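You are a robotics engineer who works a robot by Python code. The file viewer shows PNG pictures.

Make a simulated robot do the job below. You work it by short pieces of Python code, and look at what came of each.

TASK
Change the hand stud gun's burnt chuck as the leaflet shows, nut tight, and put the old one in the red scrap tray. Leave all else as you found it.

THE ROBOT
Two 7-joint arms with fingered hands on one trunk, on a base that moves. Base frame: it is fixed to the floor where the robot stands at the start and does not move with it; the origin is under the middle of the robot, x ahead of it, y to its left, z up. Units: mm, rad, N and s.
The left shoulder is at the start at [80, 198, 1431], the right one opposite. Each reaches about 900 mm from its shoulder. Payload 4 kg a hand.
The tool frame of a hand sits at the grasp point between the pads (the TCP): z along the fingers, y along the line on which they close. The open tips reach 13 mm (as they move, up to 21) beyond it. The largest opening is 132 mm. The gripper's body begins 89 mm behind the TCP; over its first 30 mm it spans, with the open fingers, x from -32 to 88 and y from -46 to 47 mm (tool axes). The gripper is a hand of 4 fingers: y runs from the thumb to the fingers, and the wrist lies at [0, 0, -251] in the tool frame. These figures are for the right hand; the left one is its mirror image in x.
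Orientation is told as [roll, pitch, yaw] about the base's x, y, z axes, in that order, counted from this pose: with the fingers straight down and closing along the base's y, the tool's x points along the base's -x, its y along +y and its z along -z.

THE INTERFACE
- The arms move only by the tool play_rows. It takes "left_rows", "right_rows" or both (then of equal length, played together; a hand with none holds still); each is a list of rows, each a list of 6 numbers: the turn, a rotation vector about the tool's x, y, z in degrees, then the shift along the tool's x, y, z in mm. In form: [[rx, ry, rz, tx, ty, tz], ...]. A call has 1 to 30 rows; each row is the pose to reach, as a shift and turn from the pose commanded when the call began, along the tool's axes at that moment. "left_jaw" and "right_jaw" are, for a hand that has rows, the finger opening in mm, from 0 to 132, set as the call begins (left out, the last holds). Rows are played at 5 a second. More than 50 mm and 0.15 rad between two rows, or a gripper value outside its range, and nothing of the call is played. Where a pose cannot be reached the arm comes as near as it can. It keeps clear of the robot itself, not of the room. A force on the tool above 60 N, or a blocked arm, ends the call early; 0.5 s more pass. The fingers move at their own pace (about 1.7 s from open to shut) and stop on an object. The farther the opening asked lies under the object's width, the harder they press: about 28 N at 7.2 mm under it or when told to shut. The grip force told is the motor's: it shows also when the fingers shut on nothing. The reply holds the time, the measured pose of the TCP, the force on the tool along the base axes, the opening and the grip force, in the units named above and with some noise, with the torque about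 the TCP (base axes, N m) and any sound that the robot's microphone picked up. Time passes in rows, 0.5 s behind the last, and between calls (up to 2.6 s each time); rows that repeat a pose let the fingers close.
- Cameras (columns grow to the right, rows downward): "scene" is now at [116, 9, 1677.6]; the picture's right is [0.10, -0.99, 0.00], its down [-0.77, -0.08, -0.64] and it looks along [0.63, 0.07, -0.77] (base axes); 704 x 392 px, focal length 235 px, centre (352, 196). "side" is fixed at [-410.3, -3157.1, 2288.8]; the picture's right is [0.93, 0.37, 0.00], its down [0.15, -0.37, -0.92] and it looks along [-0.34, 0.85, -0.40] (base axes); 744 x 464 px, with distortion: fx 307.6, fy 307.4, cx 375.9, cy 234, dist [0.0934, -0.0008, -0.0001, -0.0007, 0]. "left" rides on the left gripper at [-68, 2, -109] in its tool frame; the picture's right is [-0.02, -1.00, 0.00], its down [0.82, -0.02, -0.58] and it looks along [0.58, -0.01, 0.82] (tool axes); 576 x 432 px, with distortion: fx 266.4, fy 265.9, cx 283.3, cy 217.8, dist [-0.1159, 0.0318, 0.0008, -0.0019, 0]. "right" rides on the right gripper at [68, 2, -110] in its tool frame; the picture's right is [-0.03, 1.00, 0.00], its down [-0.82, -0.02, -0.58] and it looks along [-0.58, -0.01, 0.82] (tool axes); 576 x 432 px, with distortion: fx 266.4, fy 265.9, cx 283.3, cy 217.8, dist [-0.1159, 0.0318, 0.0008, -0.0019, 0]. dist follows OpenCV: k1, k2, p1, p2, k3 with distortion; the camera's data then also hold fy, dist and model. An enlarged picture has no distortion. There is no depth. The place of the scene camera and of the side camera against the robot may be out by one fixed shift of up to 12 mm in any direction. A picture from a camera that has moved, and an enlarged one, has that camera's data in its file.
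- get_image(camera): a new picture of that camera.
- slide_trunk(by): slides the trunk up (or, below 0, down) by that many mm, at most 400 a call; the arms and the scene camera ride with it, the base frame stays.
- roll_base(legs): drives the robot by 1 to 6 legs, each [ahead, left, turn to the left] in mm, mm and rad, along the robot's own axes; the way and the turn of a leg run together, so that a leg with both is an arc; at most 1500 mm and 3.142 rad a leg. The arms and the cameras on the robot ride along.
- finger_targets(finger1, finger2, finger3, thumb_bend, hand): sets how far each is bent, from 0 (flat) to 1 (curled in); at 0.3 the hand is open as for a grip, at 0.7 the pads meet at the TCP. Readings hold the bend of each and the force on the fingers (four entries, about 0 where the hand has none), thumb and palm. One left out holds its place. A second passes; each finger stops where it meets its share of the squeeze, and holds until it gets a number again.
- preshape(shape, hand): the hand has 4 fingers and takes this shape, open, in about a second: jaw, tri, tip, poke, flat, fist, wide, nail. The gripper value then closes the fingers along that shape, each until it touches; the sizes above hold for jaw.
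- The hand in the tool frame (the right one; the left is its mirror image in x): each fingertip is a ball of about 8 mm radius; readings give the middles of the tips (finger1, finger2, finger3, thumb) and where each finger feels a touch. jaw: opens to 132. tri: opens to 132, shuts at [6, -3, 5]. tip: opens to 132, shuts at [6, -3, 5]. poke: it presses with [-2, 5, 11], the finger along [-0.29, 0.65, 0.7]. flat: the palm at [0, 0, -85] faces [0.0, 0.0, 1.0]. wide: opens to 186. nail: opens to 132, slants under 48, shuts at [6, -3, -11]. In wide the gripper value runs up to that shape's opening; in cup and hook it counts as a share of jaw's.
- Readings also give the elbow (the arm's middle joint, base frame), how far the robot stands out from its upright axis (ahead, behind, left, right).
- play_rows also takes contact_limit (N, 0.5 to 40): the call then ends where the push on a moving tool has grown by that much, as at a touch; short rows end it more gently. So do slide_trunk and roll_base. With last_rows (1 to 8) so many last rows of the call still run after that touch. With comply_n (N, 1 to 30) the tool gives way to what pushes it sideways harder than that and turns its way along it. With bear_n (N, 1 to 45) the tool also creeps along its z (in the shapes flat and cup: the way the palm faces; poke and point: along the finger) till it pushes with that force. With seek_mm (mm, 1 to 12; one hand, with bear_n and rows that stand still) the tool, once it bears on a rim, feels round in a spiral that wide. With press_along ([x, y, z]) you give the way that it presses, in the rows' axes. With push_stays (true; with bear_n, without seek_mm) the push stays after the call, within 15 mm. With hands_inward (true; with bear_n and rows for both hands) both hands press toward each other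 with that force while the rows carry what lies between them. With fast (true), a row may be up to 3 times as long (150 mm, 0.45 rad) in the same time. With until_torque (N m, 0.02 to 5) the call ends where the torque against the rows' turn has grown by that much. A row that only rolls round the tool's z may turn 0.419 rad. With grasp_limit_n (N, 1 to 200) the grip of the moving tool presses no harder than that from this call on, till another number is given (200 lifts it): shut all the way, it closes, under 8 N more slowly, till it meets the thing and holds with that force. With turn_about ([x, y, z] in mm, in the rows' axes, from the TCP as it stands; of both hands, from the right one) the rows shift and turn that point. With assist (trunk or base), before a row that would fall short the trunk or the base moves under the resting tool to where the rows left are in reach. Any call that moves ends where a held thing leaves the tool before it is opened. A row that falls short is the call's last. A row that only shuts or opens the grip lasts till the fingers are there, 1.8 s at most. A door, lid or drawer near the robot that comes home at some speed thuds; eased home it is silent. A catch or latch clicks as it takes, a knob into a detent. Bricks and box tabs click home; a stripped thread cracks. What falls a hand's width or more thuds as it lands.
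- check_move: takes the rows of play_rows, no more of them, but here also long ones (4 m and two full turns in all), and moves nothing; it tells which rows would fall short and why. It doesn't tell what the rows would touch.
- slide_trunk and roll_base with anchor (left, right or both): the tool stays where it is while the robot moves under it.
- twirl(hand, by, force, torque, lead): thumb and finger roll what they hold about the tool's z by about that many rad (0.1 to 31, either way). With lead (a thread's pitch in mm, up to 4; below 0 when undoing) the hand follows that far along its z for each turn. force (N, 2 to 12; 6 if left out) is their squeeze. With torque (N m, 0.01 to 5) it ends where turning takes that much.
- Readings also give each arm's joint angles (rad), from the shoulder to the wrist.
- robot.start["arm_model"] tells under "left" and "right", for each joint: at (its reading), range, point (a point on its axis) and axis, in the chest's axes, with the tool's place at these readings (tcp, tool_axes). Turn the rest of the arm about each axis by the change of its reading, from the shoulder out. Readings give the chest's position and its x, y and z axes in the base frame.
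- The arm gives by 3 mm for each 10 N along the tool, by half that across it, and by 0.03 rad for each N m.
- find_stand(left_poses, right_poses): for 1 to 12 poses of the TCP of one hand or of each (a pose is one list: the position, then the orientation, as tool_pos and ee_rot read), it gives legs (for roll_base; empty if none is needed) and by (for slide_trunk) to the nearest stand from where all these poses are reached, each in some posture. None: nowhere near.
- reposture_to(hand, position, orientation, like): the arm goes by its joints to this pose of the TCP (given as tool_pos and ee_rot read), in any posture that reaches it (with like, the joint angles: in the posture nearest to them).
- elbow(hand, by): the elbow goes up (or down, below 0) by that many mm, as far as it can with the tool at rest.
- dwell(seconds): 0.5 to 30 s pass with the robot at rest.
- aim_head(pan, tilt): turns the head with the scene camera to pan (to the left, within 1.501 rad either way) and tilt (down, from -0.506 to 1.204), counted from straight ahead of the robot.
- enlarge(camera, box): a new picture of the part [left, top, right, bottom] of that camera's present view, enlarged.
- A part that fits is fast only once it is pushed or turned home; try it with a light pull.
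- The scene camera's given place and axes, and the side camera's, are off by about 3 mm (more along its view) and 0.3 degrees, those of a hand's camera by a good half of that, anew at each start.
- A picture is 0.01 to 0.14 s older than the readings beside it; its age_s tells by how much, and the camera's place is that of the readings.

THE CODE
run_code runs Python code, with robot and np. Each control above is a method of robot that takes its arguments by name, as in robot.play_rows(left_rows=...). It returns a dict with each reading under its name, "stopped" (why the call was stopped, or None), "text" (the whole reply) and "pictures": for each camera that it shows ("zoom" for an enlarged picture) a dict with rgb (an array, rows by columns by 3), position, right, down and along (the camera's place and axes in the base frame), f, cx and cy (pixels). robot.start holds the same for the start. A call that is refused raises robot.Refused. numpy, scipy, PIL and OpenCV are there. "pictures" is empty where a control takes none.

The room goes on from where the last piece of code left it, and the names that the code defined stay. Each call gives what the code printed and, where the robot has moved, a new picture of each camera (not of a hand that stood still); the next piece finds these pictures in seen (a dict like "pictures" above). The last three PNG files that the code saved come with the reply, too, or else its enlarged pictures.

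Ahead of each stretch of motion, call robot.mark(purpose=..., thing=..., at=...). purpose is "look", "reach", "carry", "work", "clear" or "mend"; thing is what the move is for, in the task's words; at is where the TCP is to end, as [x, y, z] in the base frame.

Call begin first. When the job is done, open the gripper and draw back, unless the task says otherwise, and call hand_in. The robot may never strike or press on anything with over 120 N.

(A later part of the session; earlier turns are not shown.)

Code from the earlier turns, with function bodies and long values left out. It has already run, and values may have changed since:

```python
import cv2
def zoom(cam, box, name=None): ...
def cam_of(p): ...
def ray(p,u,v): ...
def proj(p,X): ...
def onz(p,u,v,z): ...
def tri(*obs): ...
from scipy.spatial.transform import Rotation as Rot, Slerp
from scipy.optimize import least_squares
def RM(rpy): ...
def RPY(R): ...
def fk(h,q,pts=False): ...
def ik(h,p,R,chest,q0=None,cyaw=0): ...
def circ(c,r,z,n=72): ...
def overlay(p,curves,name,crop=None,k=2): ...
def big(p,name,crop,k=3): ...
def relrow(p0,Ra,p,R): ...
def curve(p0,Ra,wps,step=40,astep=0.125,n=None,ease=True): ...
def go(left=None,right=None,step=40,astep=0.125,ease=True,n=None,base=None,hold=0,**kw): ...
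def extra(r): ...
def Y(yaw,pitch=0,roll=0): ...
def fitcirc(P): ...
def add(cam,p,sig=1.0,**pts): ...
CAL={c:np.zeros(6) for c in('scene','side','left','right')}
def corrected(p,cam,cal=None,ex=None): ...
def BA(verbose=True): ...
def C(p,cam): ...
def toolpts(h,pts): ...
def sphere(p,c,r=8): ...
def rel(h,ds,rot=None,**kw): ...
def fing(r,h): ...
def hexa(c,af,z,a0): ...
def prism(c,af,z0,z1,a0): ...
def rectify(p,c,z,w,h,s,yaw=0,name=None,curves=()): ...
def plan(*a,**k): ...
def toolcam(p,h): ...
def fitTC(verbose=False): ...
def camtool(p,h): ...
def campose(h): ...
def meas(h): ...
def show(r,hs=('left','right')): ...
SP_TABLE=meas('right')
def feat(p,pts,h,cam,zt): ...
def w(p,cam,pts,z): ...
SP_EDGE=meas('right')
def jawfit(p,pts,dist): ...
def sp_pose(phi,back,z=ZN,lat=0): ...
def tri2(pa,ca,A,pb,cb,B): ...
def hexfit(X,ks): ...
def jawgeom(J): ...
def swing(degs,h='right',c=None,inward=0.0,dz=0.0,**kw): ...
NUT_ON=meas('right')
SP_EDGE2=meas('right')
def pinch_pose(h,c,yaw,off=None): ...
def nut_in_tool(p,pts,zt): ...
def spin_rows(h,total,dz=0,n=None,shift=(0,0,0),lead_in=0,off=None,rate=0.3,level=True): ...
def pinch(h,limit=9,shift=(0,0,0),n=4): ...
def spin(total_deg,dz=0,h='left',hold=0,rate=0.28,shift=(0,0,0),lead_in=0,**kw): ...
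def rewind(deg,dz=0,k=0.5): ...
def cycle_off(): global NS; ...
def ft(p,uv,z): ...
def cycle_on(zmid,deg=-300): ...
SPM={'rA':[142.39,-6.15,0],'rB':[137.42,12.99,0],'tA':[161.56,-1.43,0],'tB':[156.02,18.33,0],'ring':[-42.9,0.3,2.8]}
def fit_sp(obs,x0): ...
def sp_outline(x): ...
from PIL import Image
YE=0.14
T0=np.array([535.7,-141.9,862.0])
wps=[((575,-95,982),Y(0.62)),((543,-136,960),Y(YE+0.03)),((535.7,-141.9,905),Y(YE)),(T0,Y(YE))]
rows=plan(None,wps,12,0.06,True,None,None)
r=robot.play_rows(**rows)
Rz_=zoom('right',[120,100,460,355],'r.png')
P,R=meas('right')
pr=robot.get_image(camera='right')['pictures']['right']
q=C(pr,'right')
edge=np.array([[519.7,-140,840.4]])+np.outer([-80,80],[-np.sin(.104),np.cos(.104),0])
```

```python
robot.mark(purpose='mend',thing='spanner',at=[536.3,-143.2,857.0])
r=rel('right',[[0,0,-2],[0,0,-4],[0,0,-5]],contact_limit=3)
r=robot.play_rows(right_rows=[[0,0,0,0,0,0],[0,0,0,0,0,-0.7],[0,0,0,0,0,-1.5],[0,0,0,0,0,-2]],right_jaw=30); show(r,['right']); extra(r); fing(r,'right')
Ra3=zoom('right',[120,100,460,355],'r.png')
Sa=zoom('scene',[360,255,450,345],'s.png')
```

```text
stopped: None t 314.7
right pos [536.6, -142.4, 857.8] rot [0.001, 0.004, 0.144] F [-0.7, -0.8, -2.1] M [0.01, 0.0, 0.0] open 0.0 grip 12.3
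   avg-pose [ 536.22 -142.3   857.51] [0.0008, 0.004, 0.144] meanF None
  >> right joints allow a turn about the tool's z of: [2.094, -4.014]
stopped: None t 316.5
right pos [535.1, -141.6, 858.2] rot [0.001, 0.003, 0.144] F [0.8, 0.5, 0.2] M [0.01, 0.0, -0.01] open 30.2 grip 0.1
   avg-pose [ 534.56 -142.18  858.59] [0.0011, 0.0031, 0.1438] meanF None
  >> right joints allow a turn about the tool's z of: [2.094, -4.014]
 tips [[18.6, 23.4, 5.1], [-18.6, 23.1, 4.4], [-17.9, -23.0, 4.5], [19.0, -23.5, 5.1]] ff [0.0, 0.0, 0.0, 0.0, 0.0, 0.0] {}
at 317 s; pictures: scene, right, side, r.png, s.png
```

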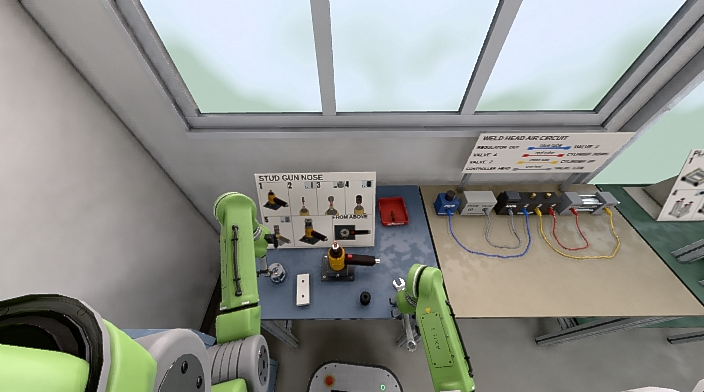

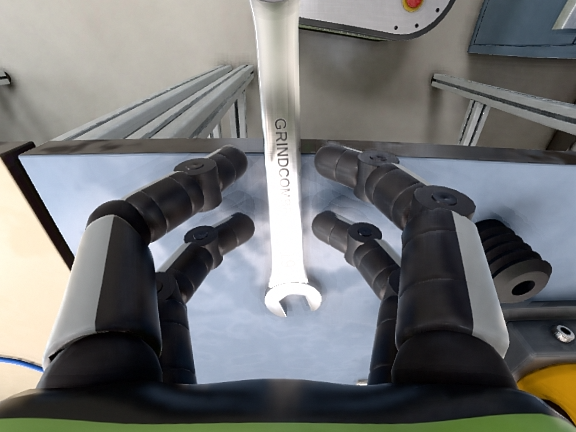

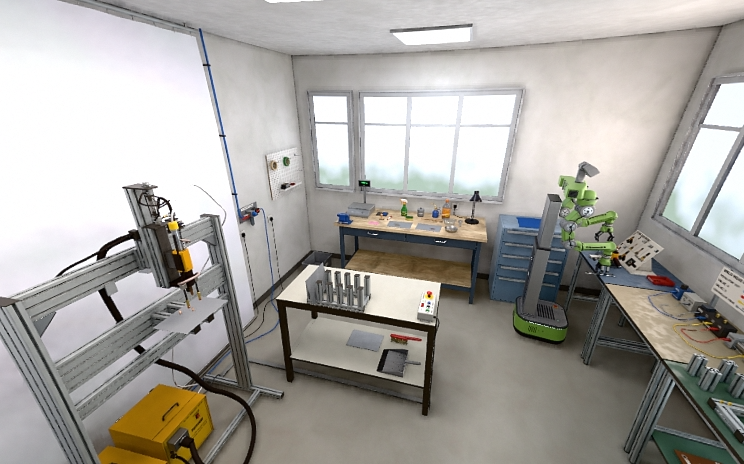

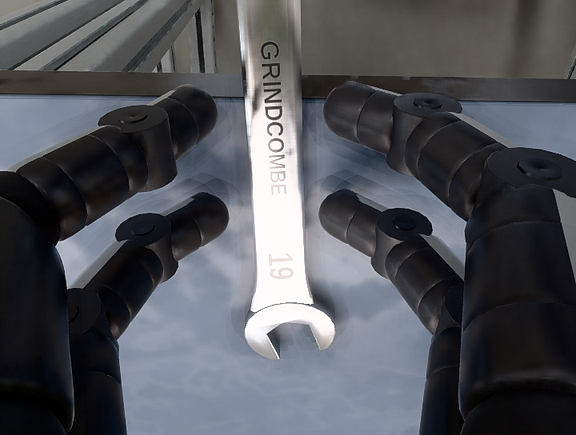

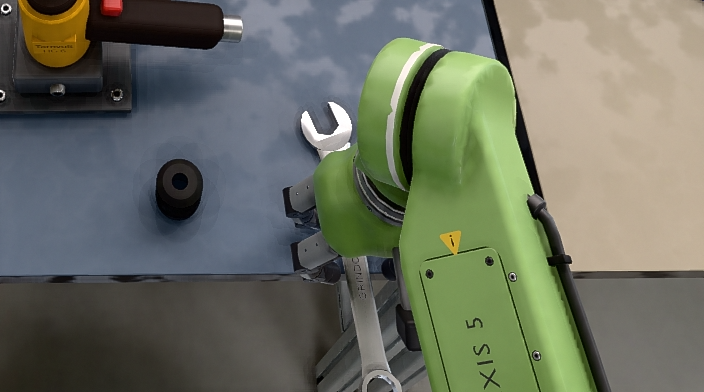

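```python
Rj=zoom('right',[254,268,334,328],'r.png')
Sj=zoom('scene',[378,268,422,293],'s.png')
Sr=zoom('scene',[390,332,434,357],'s2.png')
```

```text
at 317 s; pictures: r.png, s.png, s2.png
```

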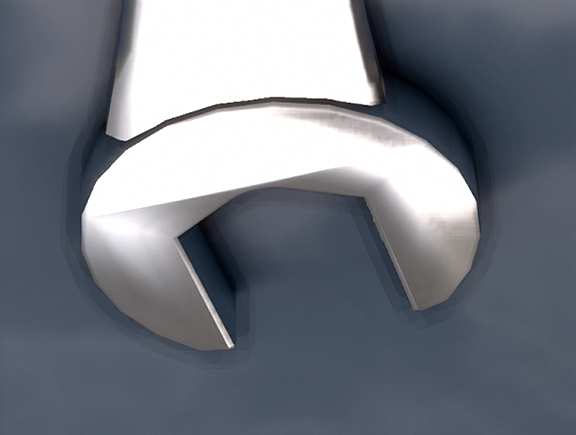

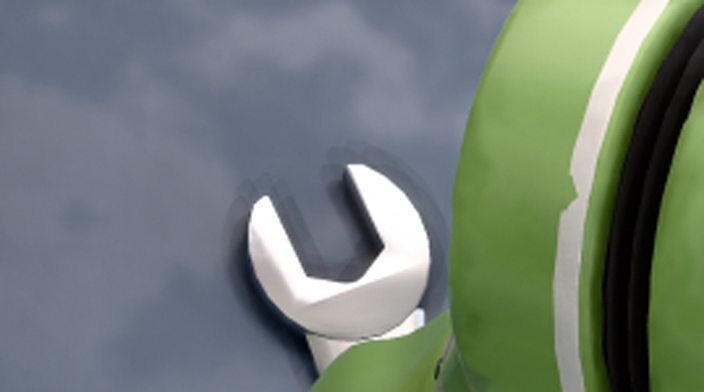

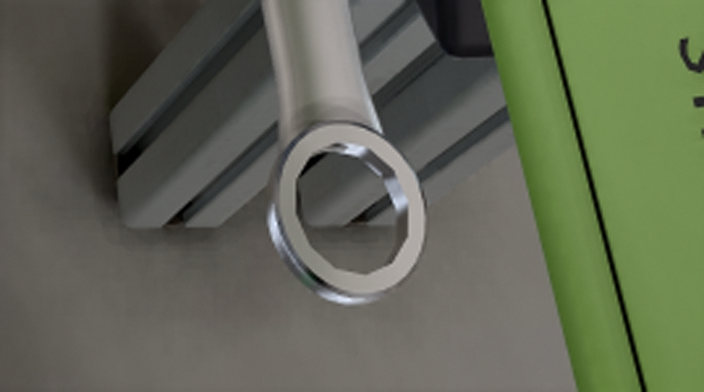

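```python
A_=[(177,237),(364,197),(234,347),(418,310)]; B_=[(384,245),(305,277),(347,166),(268,196)]
J=tri2(Rj,'right',A_,Sj,'scene',B_)
obs=[(C(Rj,'right'),k,uv,2) for k,uv in zip(('rA','rB','tA','tB'),A_)]+[(C(Sj,'scene'),k,uv,3) for k,uv in zip(('rA','rB','tA','tB'),B_)]+[(C(Sr,'scene'),'ring',(353,209),3)]
xs,res=fit_sp(obs,np.array([482,-146,846,0,0,0.18])); print(xs.round(3).tolist(),res.round(1))
# thickness: bottom of tip A at pixel (236,292)
q=C(Rj,'right')
for dz in (6,7,8,9,10): print(dz,proj(q,J[2]-[0,0,dz]).round(1),proj(q,J[0]-[0,0,dz]).round(1))
pr=robot.get_image(camera='right')['pictures']['right']
overlay(C(pr,'right'),sp_outline(xs),'r.png')
print(SP_EDGE,SP_EDGE2,NUT_ON)
```

```text
[ 626.35 -133.38  845.58] 0.3
   [ 617.43 -115.45  845.9 ] 0.24
   [ 643.1  -125.45  846.52] 0.19
   [ 634.35 -107.17  846.68] 0.11
[484.25, -149.527, 845.151, -0.015, -0.005, 0.157] [ 1.7 -0.3  1.6  0.3 -0.9  0.2 -1.3 -0.5  0.5  0.4 -0.1 -0.9  0.5 -1.2
 -0.5 -1.1  0.7  2.1]
6 [[234.9 298.5]] [[180.4 188.6]]
7 [[234.8 290.7]] [[180.5 180.9]]
8 [[234.7 283.1]] [[180.6 173.3]]
9 [[234.6 275.4]] [[180.7 165.8]]
10 [[234.4 267.8]] [[180.8 158.3]]
(array([ 489.46, -146.65,  846.53]), array([[-1.  , -0.09, -0.  ],
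       [-0.09,  1.  , -0.  ],
       [ 0.  ,  0.  , -1.  ]])) (array([ 489.8 , -147.02,  848.75]), array([[-1.  , -0.09,  0.01],
       [-0.09,  1.  , -0.  ],
       [-0.01, -0.  , -1.  ]])) (array([ 575.26,  -17.85, 1008.67]), array([[-0.63, -0.78,  0.01],
       [-0.78,  0.63,  0.01],
       [-0.02, -0.  , -1.  ]]))
at 317 s; pictures: r.png
```

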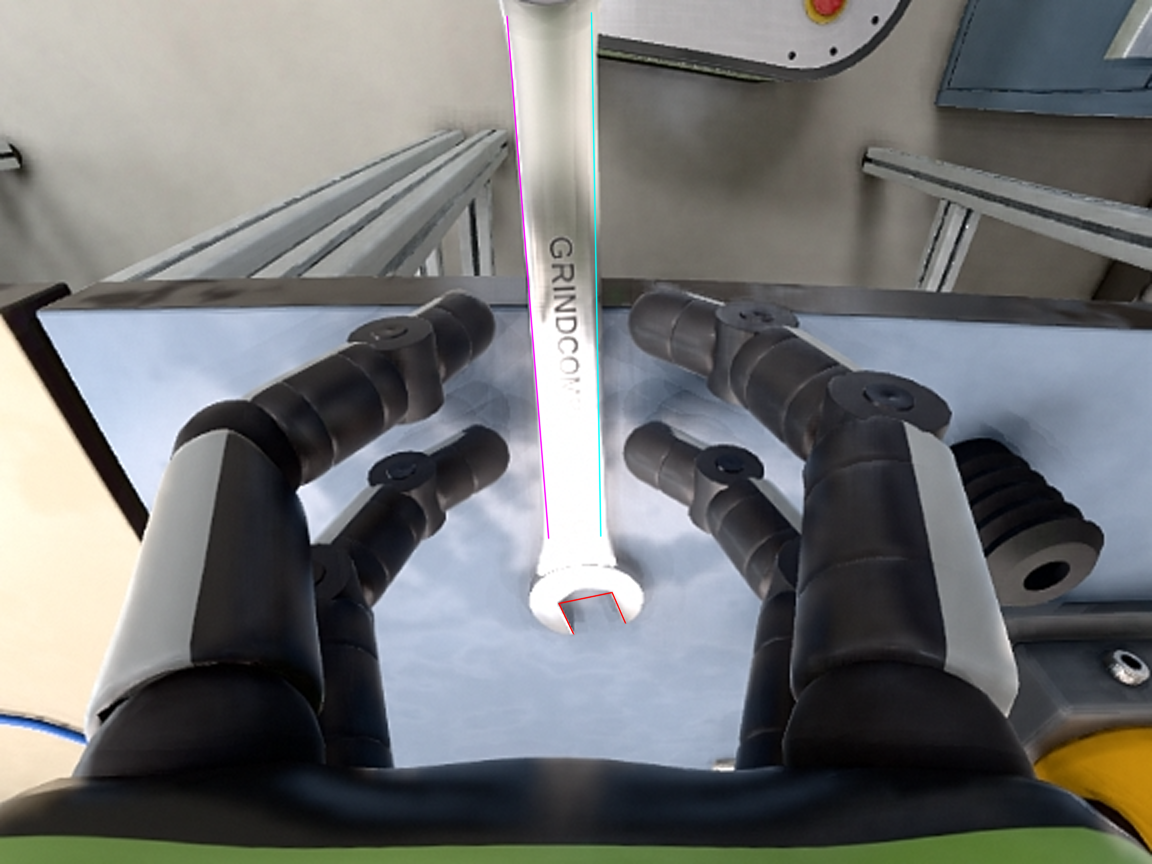

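```python
for nme in ['RS12','RS13','RS14','RS15','RS16','RJ0','RJ1','RJ2','RJ3','RJ4','RJ5','RJ6','RJ7','RJ8','RJ9','RJ10','RJ11','RJ12','RJ13','RJ14','RJ15','RJ16','RJ17','RK1','RK2','RK2b','RK3','RK4','RK5','RK6','RK7']:
    p=globals()[nme]
    try:
        P_,R_=camtool(p,'right')
        print(nme,p['rgb'].shape,round(p['f']),round(p['cx']),round(p['cy']),P_.round(1),RPY(R_).round(3).tolist())
    except Exception as e: print(nme,type(p),e)
```

```text
RS12 (435, 576, 3) 363 285 214 [ 539.  -140.5  849.4] [0.0, 0.002, 0.113]
RS13 (435, 576, 3) 363 285 214 [ 535.  -139.1  837.8] [0.001, -0.0, 0.107]
RS14 (435, 576, 3) 363 285 214 [ 534.6 -140.3  838.8] [0.0, -0.0, 0.107]
RS15 (435, 576, 3) 363 285 214 [ 490.6 -143.6  848.8] [0.0, -0.001, 0.107]
RS16 (435, 576, 3) 351 285 207 [ 489.3 -146.   849.4] [-0.001, 0.002, 0.13]
RJ0 (435, 576, 3) 1462 259 -542 [ 489.3 -146.   849.4] [-0.001, 0.002, 0.13]
RJ1 (435, 576, 3) 1102 265 -366 [ 560.   -51.  1007.3] [-0.007, 0.0, 0.916]
RJ2 (435, 576, 3) 351 285 207 [ 566.6 -162.2  877.3] [0.01, 0.003, 0.151]
RJ3 (435, 576, 3) 1462 259 -542 [ 566.6 -162.2  877.3] [0.01, 0.003, 0.151]
RJ4 (435, 576, 3) 351 285 207 [ 483.5 -148.5  857.3] [-0.004, -0.004, 0.062]
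RJ5 (435, 576, 3) 351 285 207 [ 482.4 -148.   857.3] [-0.004, -0.005, 0.062]
RJ6 (435, 576, 3) 1477 230 -490 [ 482.4 -148.   857.3] [-0.004, -0.005, 0.062]
RJ7 (435, 576, 3) 1209 326 676 [ 482.4 -148.   857.3] [-0.004, -0.005, 0.062]
RJ8 (435, 576, 3) 351 285 207 [ 488.5 -147.   846. ] [-0.001, 0.003, 0.094]
RJ9 (435, 576, 3) 1462 259 -542 [ 489.  -146.8  846.3] [-0.001, 0.003, 0.094]
RJ10 (435, 576, 3) 1462 259 -542 [ 488.3 -147.9  872.9] [-0.001, 0.006, 0.096]
RJ11 (435, 576, 3) 1462 259 -542 [ 567.   -44.8 1006.4] [-0.004, -0.016, 0.896]
RJ12 (435, 576, 3) 1748 240 -718 [ 566.2  -39.3 1011. ] [-0.002, -0.017, 0.895]
RJ13 (435, 576, 3) 1760 240 -688 [ 574.9  -17.9 1008.4] [-0.004, -0.018, 0.895]
RJ14 (435, 576, 3) 1760 240 -688 [ 633.8  -44.8 1009.5] [0.003, -0.013, 1.346]
RJ15 (435, 576, 3) 1760 240 -688 [ 670.9  -47.4 1010.2] [-0.002, -0.018, 1.596]
RJ16 (435, 576, 3) 1462 259 -542 [ 486.  -146.3  857.3] [-0.003, -0.007, 0.098]
RJ17 (435, 576, 3) 339 285 215 [ 489.4 -147.1  848.5] [-0.002, -0.007, 0.09]
RK1 (435, 576, 3) 339 285 215 [ 488.7 -146.1  859.8] [0.001, 0.0, 0.087]
RK2 (435, 576, 3) 1462 259 -542 [ 489.3 -147.   847.2] [-0.0, 0.0, 0.088]
RK2b (435, 576, 3) 351 285 207 [ 489.3 -147.   847.2] [-0.0, 0.0, 0.088]
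RK3 (435, 576, 3) 1748 240 -718 [ 594.1  -57.7 1011.2] [-0.002, -0.015, 1.114]
RK4 (435, 576, 3) 1760 240 -688 [ 598.9  -51.5 1011.7] [-0.002, -0.017, 1.113]
RK5 (435, 576, 3) 1760 240 -688 [ 598.9  -50.  1015.5] [-0.002, -0.017, 1.112]
RK6 (435, 576, 3) 336 284 200 [ 598.9  -50.  1015.5] [-0.002, -0.017, 1.112]
RK7 (435, 576, 3) 1502 230 -411 [ 598.9  -50.  1015.5] [-0.002, -0.017, 1.112]
at 317 s; pictures: none, as the robot has not moved
```

```python
def mont(names,fn,k=1):
    ims=[]
    for n in names:
        im=globals()[n]['rgb'].copy(); cv2.putText(im,n,(5,25),0,0.8,(255,0,0),2); ims.append(im)
    while len(ims)%3: ims.append(np.zeros_like(ims[0]))
    Image.fromarray(np.vstack([np.hstack(ims[i:i+3]) for i in range(0,len(ims),3)])).save(fn)
mont(['RJ8','RJ9','RJ10','RJ11','RJ12','RJ13'],'a.png')
mont(['RJ14','RJ15','RJ16','RJ17','RS16','RJ0'],'b.png')
mont(['RK1','RK2b','RK2','RK3','RK4','RK5'],'c.png')
```

```text
at 317 s; pictures: a.png, b.png, c.png
```

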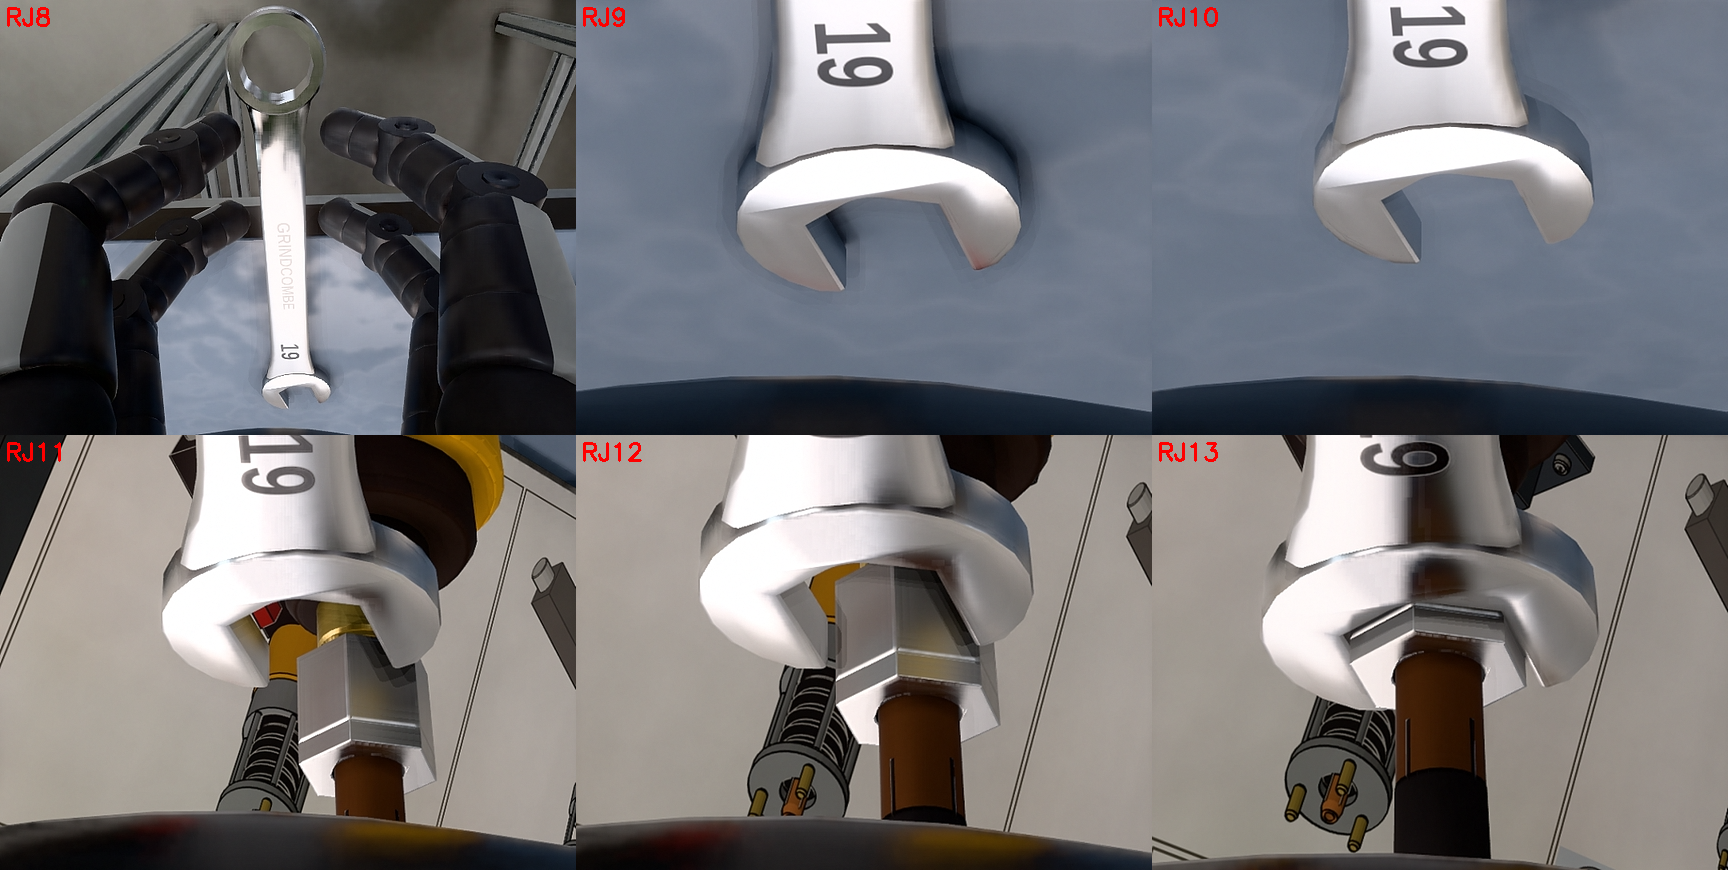

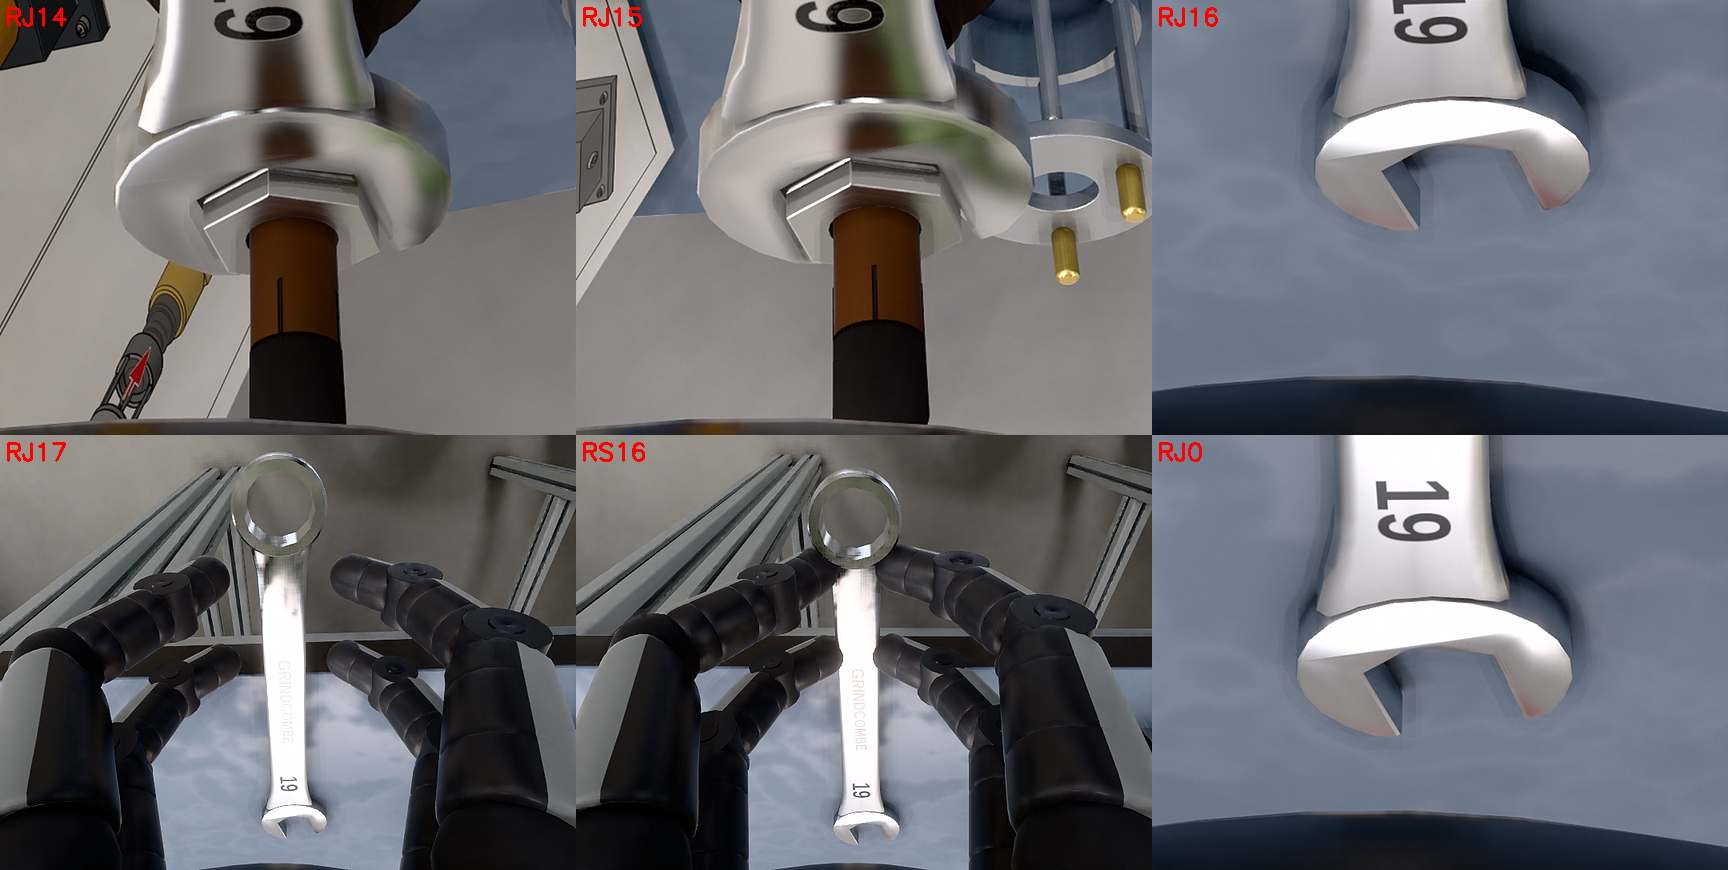

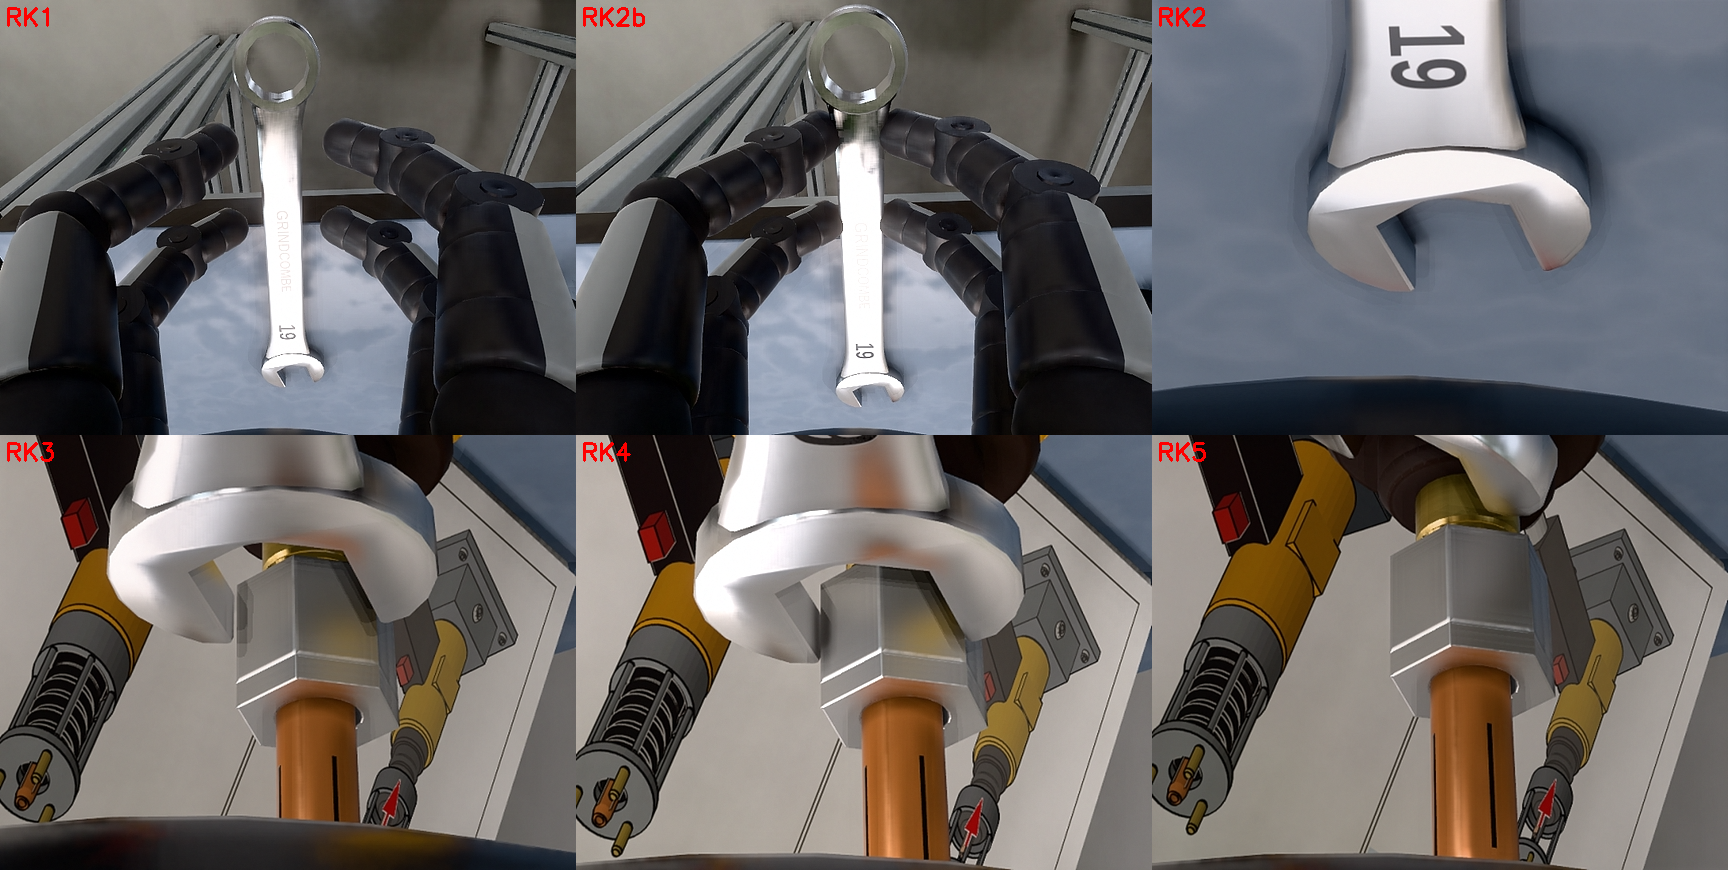

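```python
print(CAL); print(SP_TABLE)
Rt_=zoom('right',[205,130,365,250],'r0.png')
P_,R_=camtool(Rt_,'right'); q=C(Rt_,'right')
print('cam in tool',R_.T@(np.array(q['position'])-P_))
def sph(q,c,r=8):
    o=np.array(q['position']); d=c-o; L_=np.linalg.norm(d); d=d/L_
    a=np.cross(d,[0,0,1.]); a/=np.linalg.norm(a); b=np.cross(d,a); t=np.linspace(0,2*np.pi,73)
    rr=r*np.sqrt(1-(r/L_)**2); return c-d*r*r/L_+rr*(np.outer(np.cos(t),a)+np.outer(np.sin(t),b))
TP=[np.array([sx*18.3,sy*23.1,4.8]) for sx in (1,-1) for sy in (1,-1)]
overlay(q,[sph(q,P_+R_@t) for t in TP],'r.png',k=3)
```

```text
{'scene': array([-2.28, -4.09,  5.06, -0.  , -0.  , -0.01]), 'side': array([ 2.07, -0.38, -3.33, -0.  , -0.  ,  0.  ]), 'left': array([ 0.27, -0.95, -1.7 , -0.  , -0.  ,  0.  ]), 'right': array([ 1.04,  0.48,  1.21,  0.  , -0.  ,  0.  ])}
(array([ 723.74, -173.91,  836.07]), array([[ 0.96,  0.29,  0.  ],
       [ 0.29, -0.96, -0.  ],
       [ 0.  ,  0.  , -1.  ]]))
cam in tool [  66.99    2.91 -107.69]
at 317 s; pictures: r0.png, r.png
```

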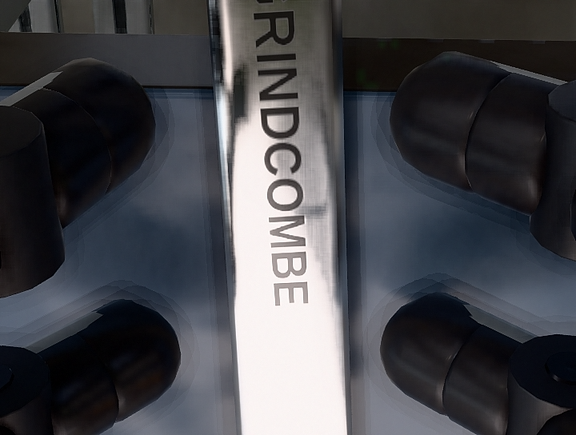

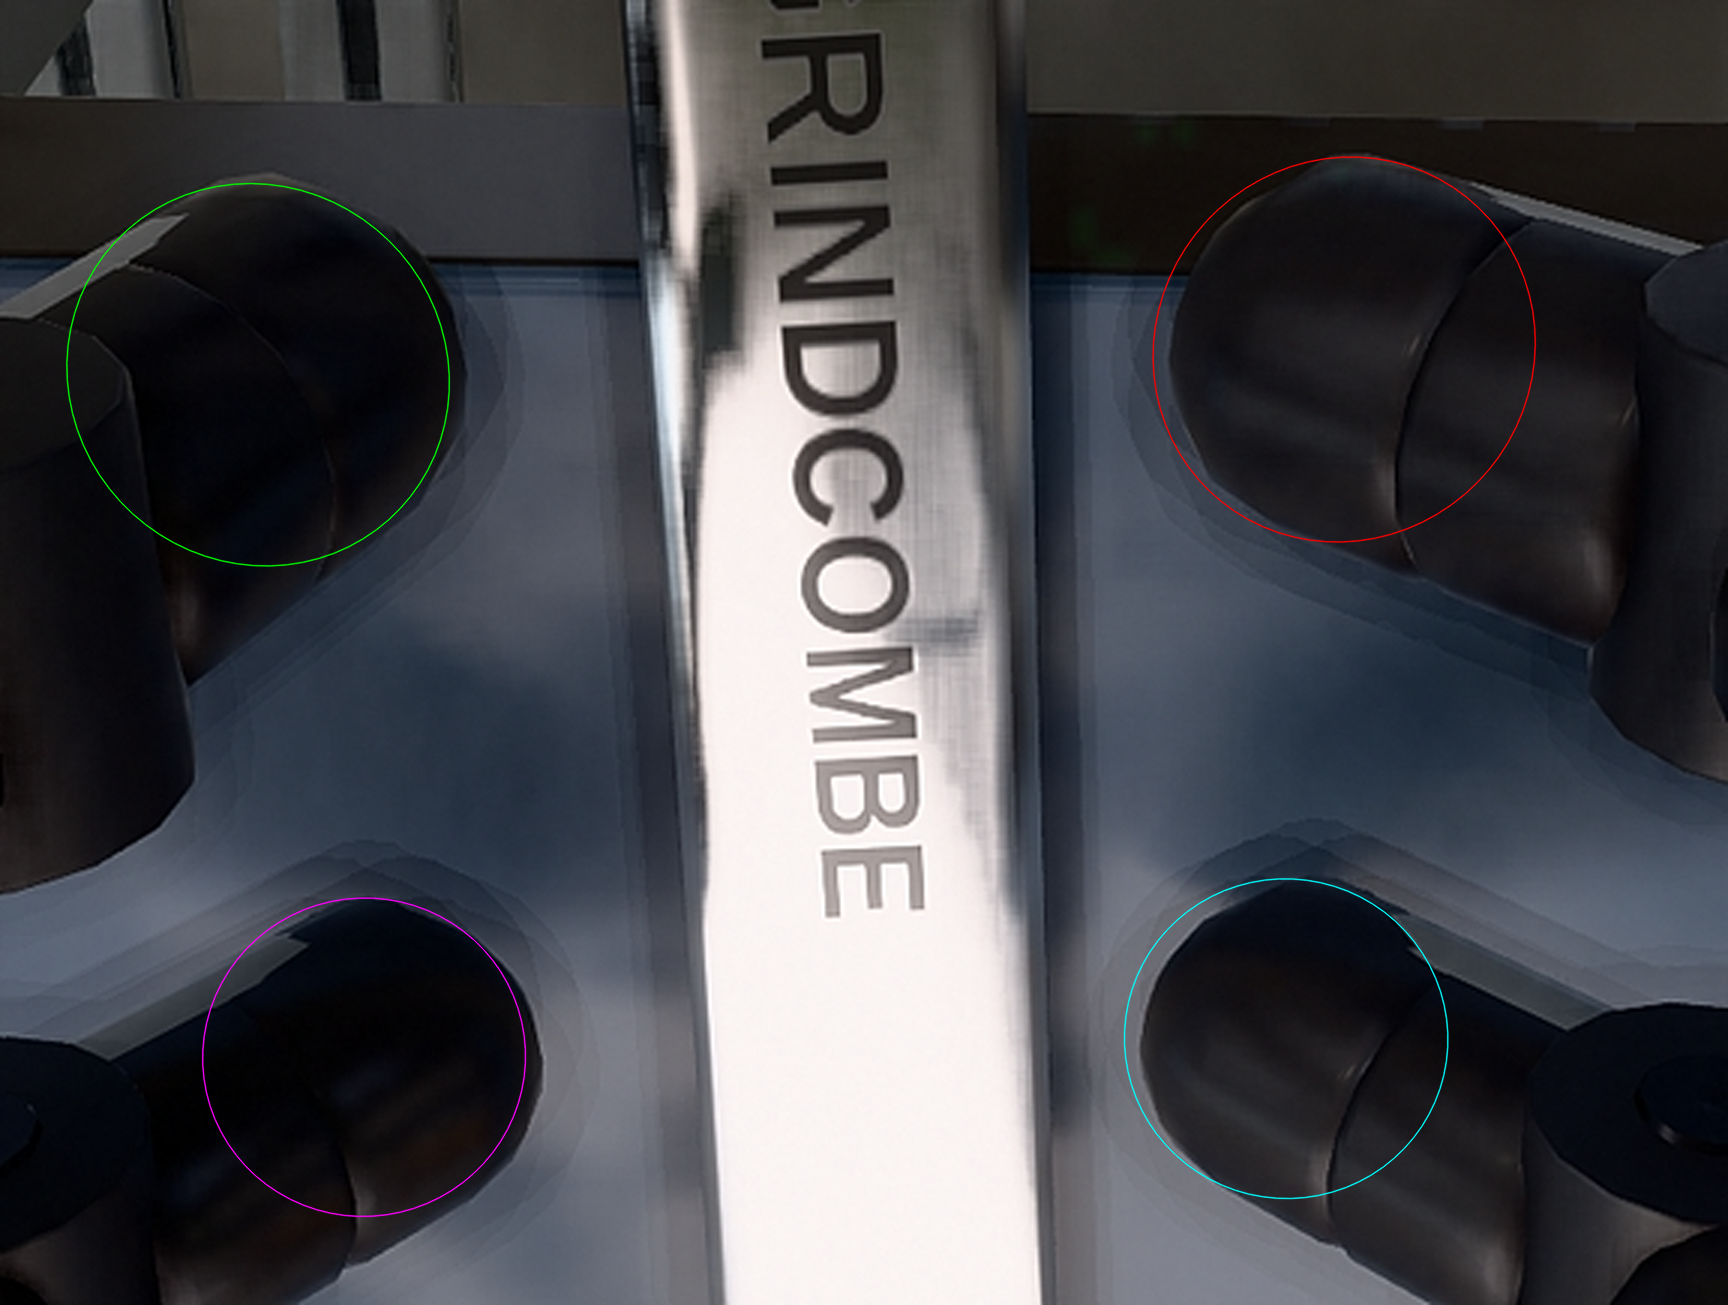

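```python
hd=xs[5]; eh=np.array([np.cos(hd),np.sin(hd),0]); nh=np.array([-np.sin(hd),np.cos(hd),0])
TG=np.r_[(xs[:3]+4.0*eh-0.7*nh)[:2],846.0]; print(TG)
robot.mark(purpose='reach',thing='spanner',at=[float(v) for v in TG])
RG=Y(hd,0.008)
r=go(right=[(np.r_[(TG+8*eh)[:2],858.5],RG),(np.r_[(TG-0.5*eh)[:2],854.5],RG),(TG,RG)],step=9,astep=0.05,contact_limit=4)
fing(r,'right')
Ra4=zoom('right',[170,40,400,345],'r.png')
Rj4=zoom('right',[240,290,345,369],'r2.png')
Rr4=zoom('right',[225,30,335,150],'r3.png')
```

```text
[ 488.31 -149.59  846.  ]
stopped: None t 319.3
right pos [488.7, -149.5, 845.0] rot [0.002, 0.003, 0.152] F [-0.8, -0.4, 0.0] M [-0.01, 0.01, 0.02] open 30.2 grip 0.1
   avg-pose [ 488.13 -149.42  845.06] [0.001, 0.005, 0.1516] meanF None
  >> right joints allow a turn about the tool's z of: [1.92, -4.014]
 tips [[18.6, 23.4, 5.1], [-18.6, 23.1, 4.4], [-17.9, -23.0, 4.5], [19.0, -23.5, 5.1]] ff [0.1, 0.0, 0.1, 0.0, 0.0, 0.1] {}
at 319 s; pictures: scene, right, side, r.png, r2.png, r3.png
```

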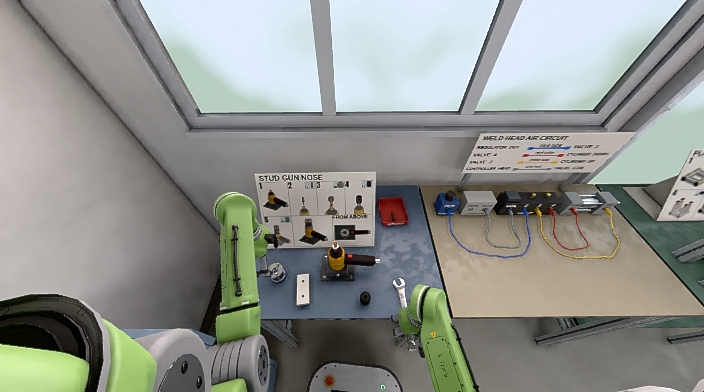

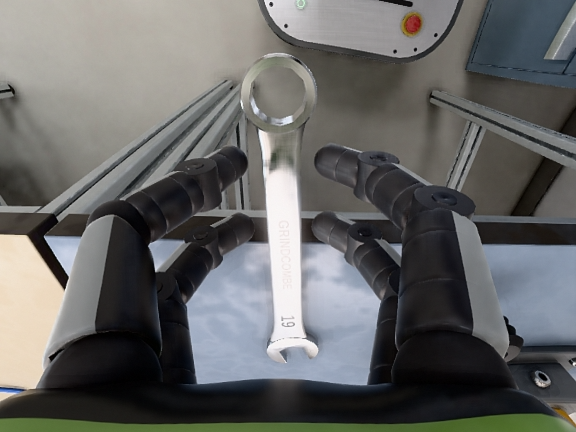

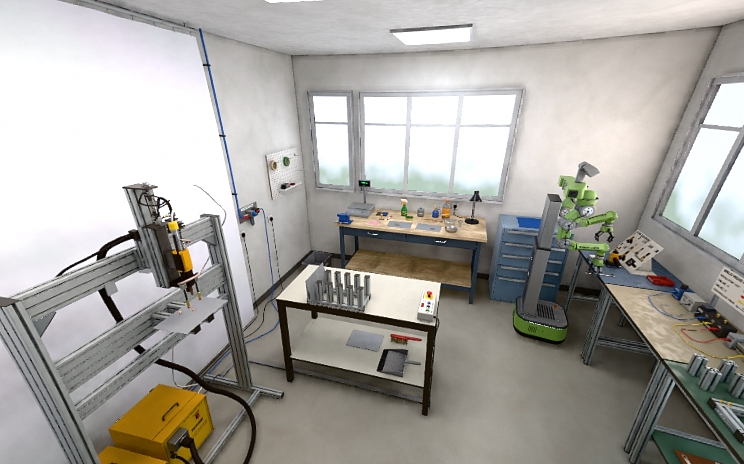

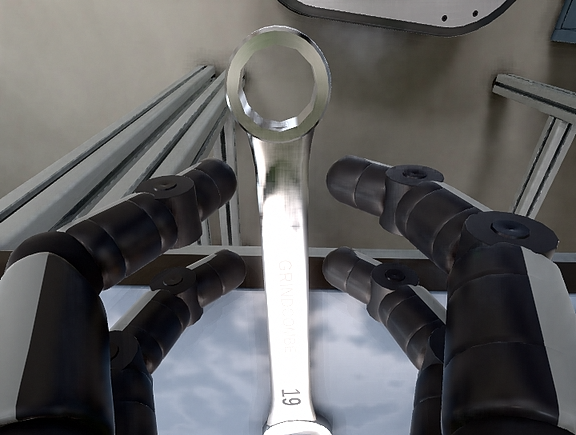

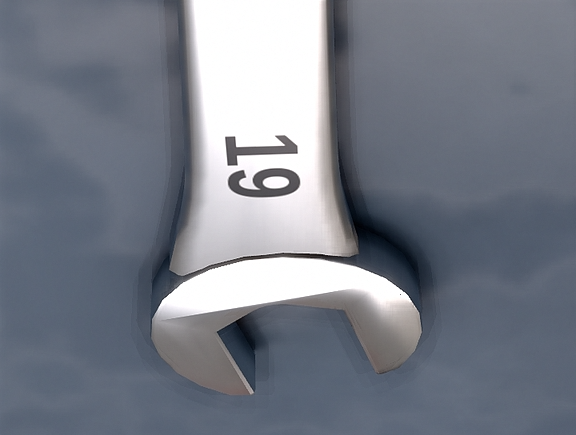

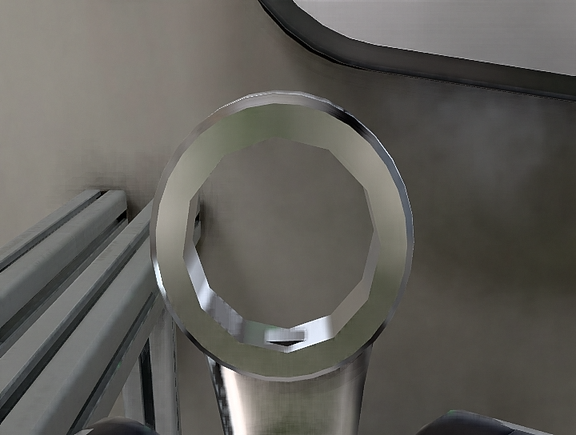

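```python
P_,R_=camtool(Rj4,'right')
V12=np.array([(285,351),(332,339),(366,299),(379,243),(367,186),(328,149),(280,139),(229,152),(196,193),(184,250),(197,305),(237,342)],float)
qr=C(Rr4,'right'); Xr=np.array([onz(qr,u,v,847.0) for u,v in V12]); cr=Xr.mean(0); print('ring r',np.linalg.norm(Xr-cr,axis=1).round(2),cr)
uvr=proj(qr,cr)[0]
A4=[(218,332),(345,309),(255,394),(377,374)]
obs=[(C(Rj4,'right'),k,uv,1.5) for k,uv in zip(('rA','rB','tA','tB'),A4)]+[(qr,'ring',tuple(uvr),1)]
for pit in (0,-0.013,-0.026):
    def f(y):
        x=np.r_[y[:3],0,pit,y[3]]; Rm=Rot.from_euler('xyz',x[3:]).as_matrix()
        return np.concatenate([(proj(p,x[:3]+Rm@np.array(SPM[k]))[0]-uv)/s for p,k,uv,s in obs])
    s=least_squares(f,[484,-149,845,0.157]); x=np.r_[s.x[:3],0,pit,s.x[3]]; Rm=Rot.from_euler('xyz',x[3:]).as_matrix()
    print(pit,x.round(3).tolist(),s.fun.round(1))
    for lx in (-14,22,146): print('   mid-plane in tool',(R_.T@(x[:3]+Rm@np.array([lx,0,-3.45])-P_)).round(2))
print(P_)
# shank edges
qa=C(Ra4,'right')
print(feat(Ra4,[(257,182),(307,182),(263,268),(308,268)],'right','right',4.0).round(2))
Sj4=zoom('scene',[378,268,422,293],'s.png')
J=tri2(Rj4,'right',A4,Sj,'scene',B_)
Rs4=zoom('right',[225,140,345,250],'r.png')
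```

```text
ring r [11.08 11.31 10.95 10.81 11.12 10.86 10.57 10.85 10.71 10.87 11.44 11.38] [ 440.14 -155.82  847.  ]
0 [482.207, -149.455, 846.304, 0.0, 0.0, 0.156] [-0.  -1.   0.8  1.2 -1.8 -0.3  1.1 -0.1 -0.1  0.1]
   mid-plane in tool [19.3   0.61  2.4 ]
   mid-plane in tool [-16.7    0.8    2.15]
   mid-plane in tool [-140.7     1.43    1.28]
-0.013 [482.717, -149.419, 844.112, 0.0, -0.013, 0.157] [ 0.1 -1.3  0.7  0.6 -1.7  0.4  1.   0.2 -0.1  0.1]
   mid-plane in tool [18.72  0.57  4.77]
   mid-plane in tool [-17.27   0.76   4.05]
   mid-plane in tool [-141.24    1.44    1.57]
-0.026 [483.218, -149.385, 841.938, 0.0, -0.026, 0.157] [ 0.2 -1.7  0.6 -0.  -1.6  1.   0.9  0.6 -0.1  0.1]
   mid-plane in tool [18.16  0.52  7.12]
   mid-plane in tool [-17.82   0.73   5.94]
   mid-plane in tool [-141.75    1.45    1.84]
[ 487.56 -149.33  845.12]
[[ 18.61  -7.32   4.  ]
 [ 18.2    9.43   4.  ]
 [-17.55  -7.45   4.  ]
 [-17.99  10.27   4.  ]]
   [ 626.35 -133.11  845.2 ] 0.05
   [ 617.48 -115.21  845.25] 0.14
   [ 643.25 -125.25  845.79] 0.13
   [ 634.65 -107.23  845.82] 0.17
at 319 s; pictures: s.png, r.png
```

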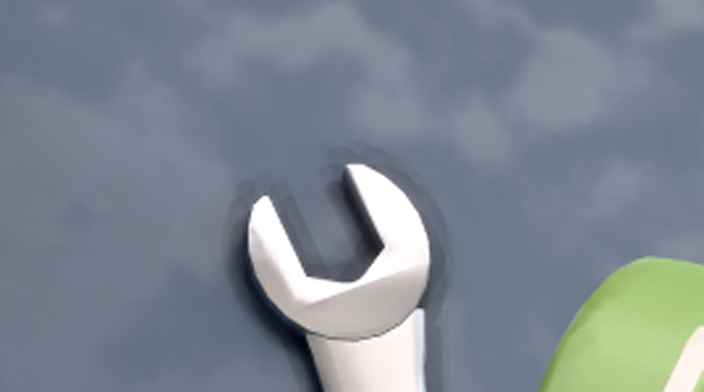

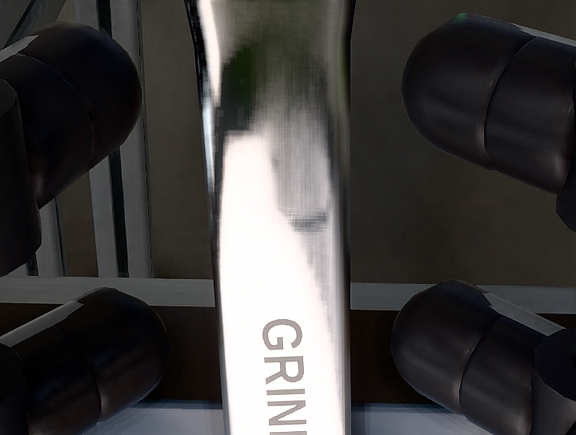

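```python
robot.mark(purpose='reach',thing='spanner',at=[488.0,-148.8,845.1])
r=pinch('right',14,shift=(0,0.6,0),n=4)
print([l for l in r['text'].split('\n') if 'touch' in l or 'feel' in l])
Rj5=zoom('right',[240,290,345,369],'r2.png')
Rr5=zoom('right',[225,30,335,150],'r3.png')
Rs5=zoom('right',[225,140,345,250],'r.png')
```

```text
stopped: None t 321.2
right pos [488.9, -149.3, 844.6] rot [0.002, 0.005, 0.152] F [-0.4, -0.2, -1.9] M [0.0, -0.01, -0.02] open 5.5 grip 0.1
   avg-pose [ 488.33 -149.27  844.66] [0.001, 0.006, 0.1514] meanF [0.0, -0.03, -0.07]
 tips [[17.8, 8.7, 4.7], [-18.1, 11.7, 5.0], [-18.4, -8.0, 6.4], [18.7, -11.8, 4.8]] ff [0.3, 0.1, 0.7, 0.0, 0.0, 0.0] {'right_touch': [[17.7, 10.9, -5.6], None, [-18.7, -7.4, -3.8], None]}
  >> right joints allow a turn about the tool's z of: [1.92, -4.014]
['right_touch: [[17.7, 10.9, -5.6], -, [-18.7, -7.4, -3.8], -]']
at 321 s; pictures: scene, right, side, r2.png, r3.png, r.png
```

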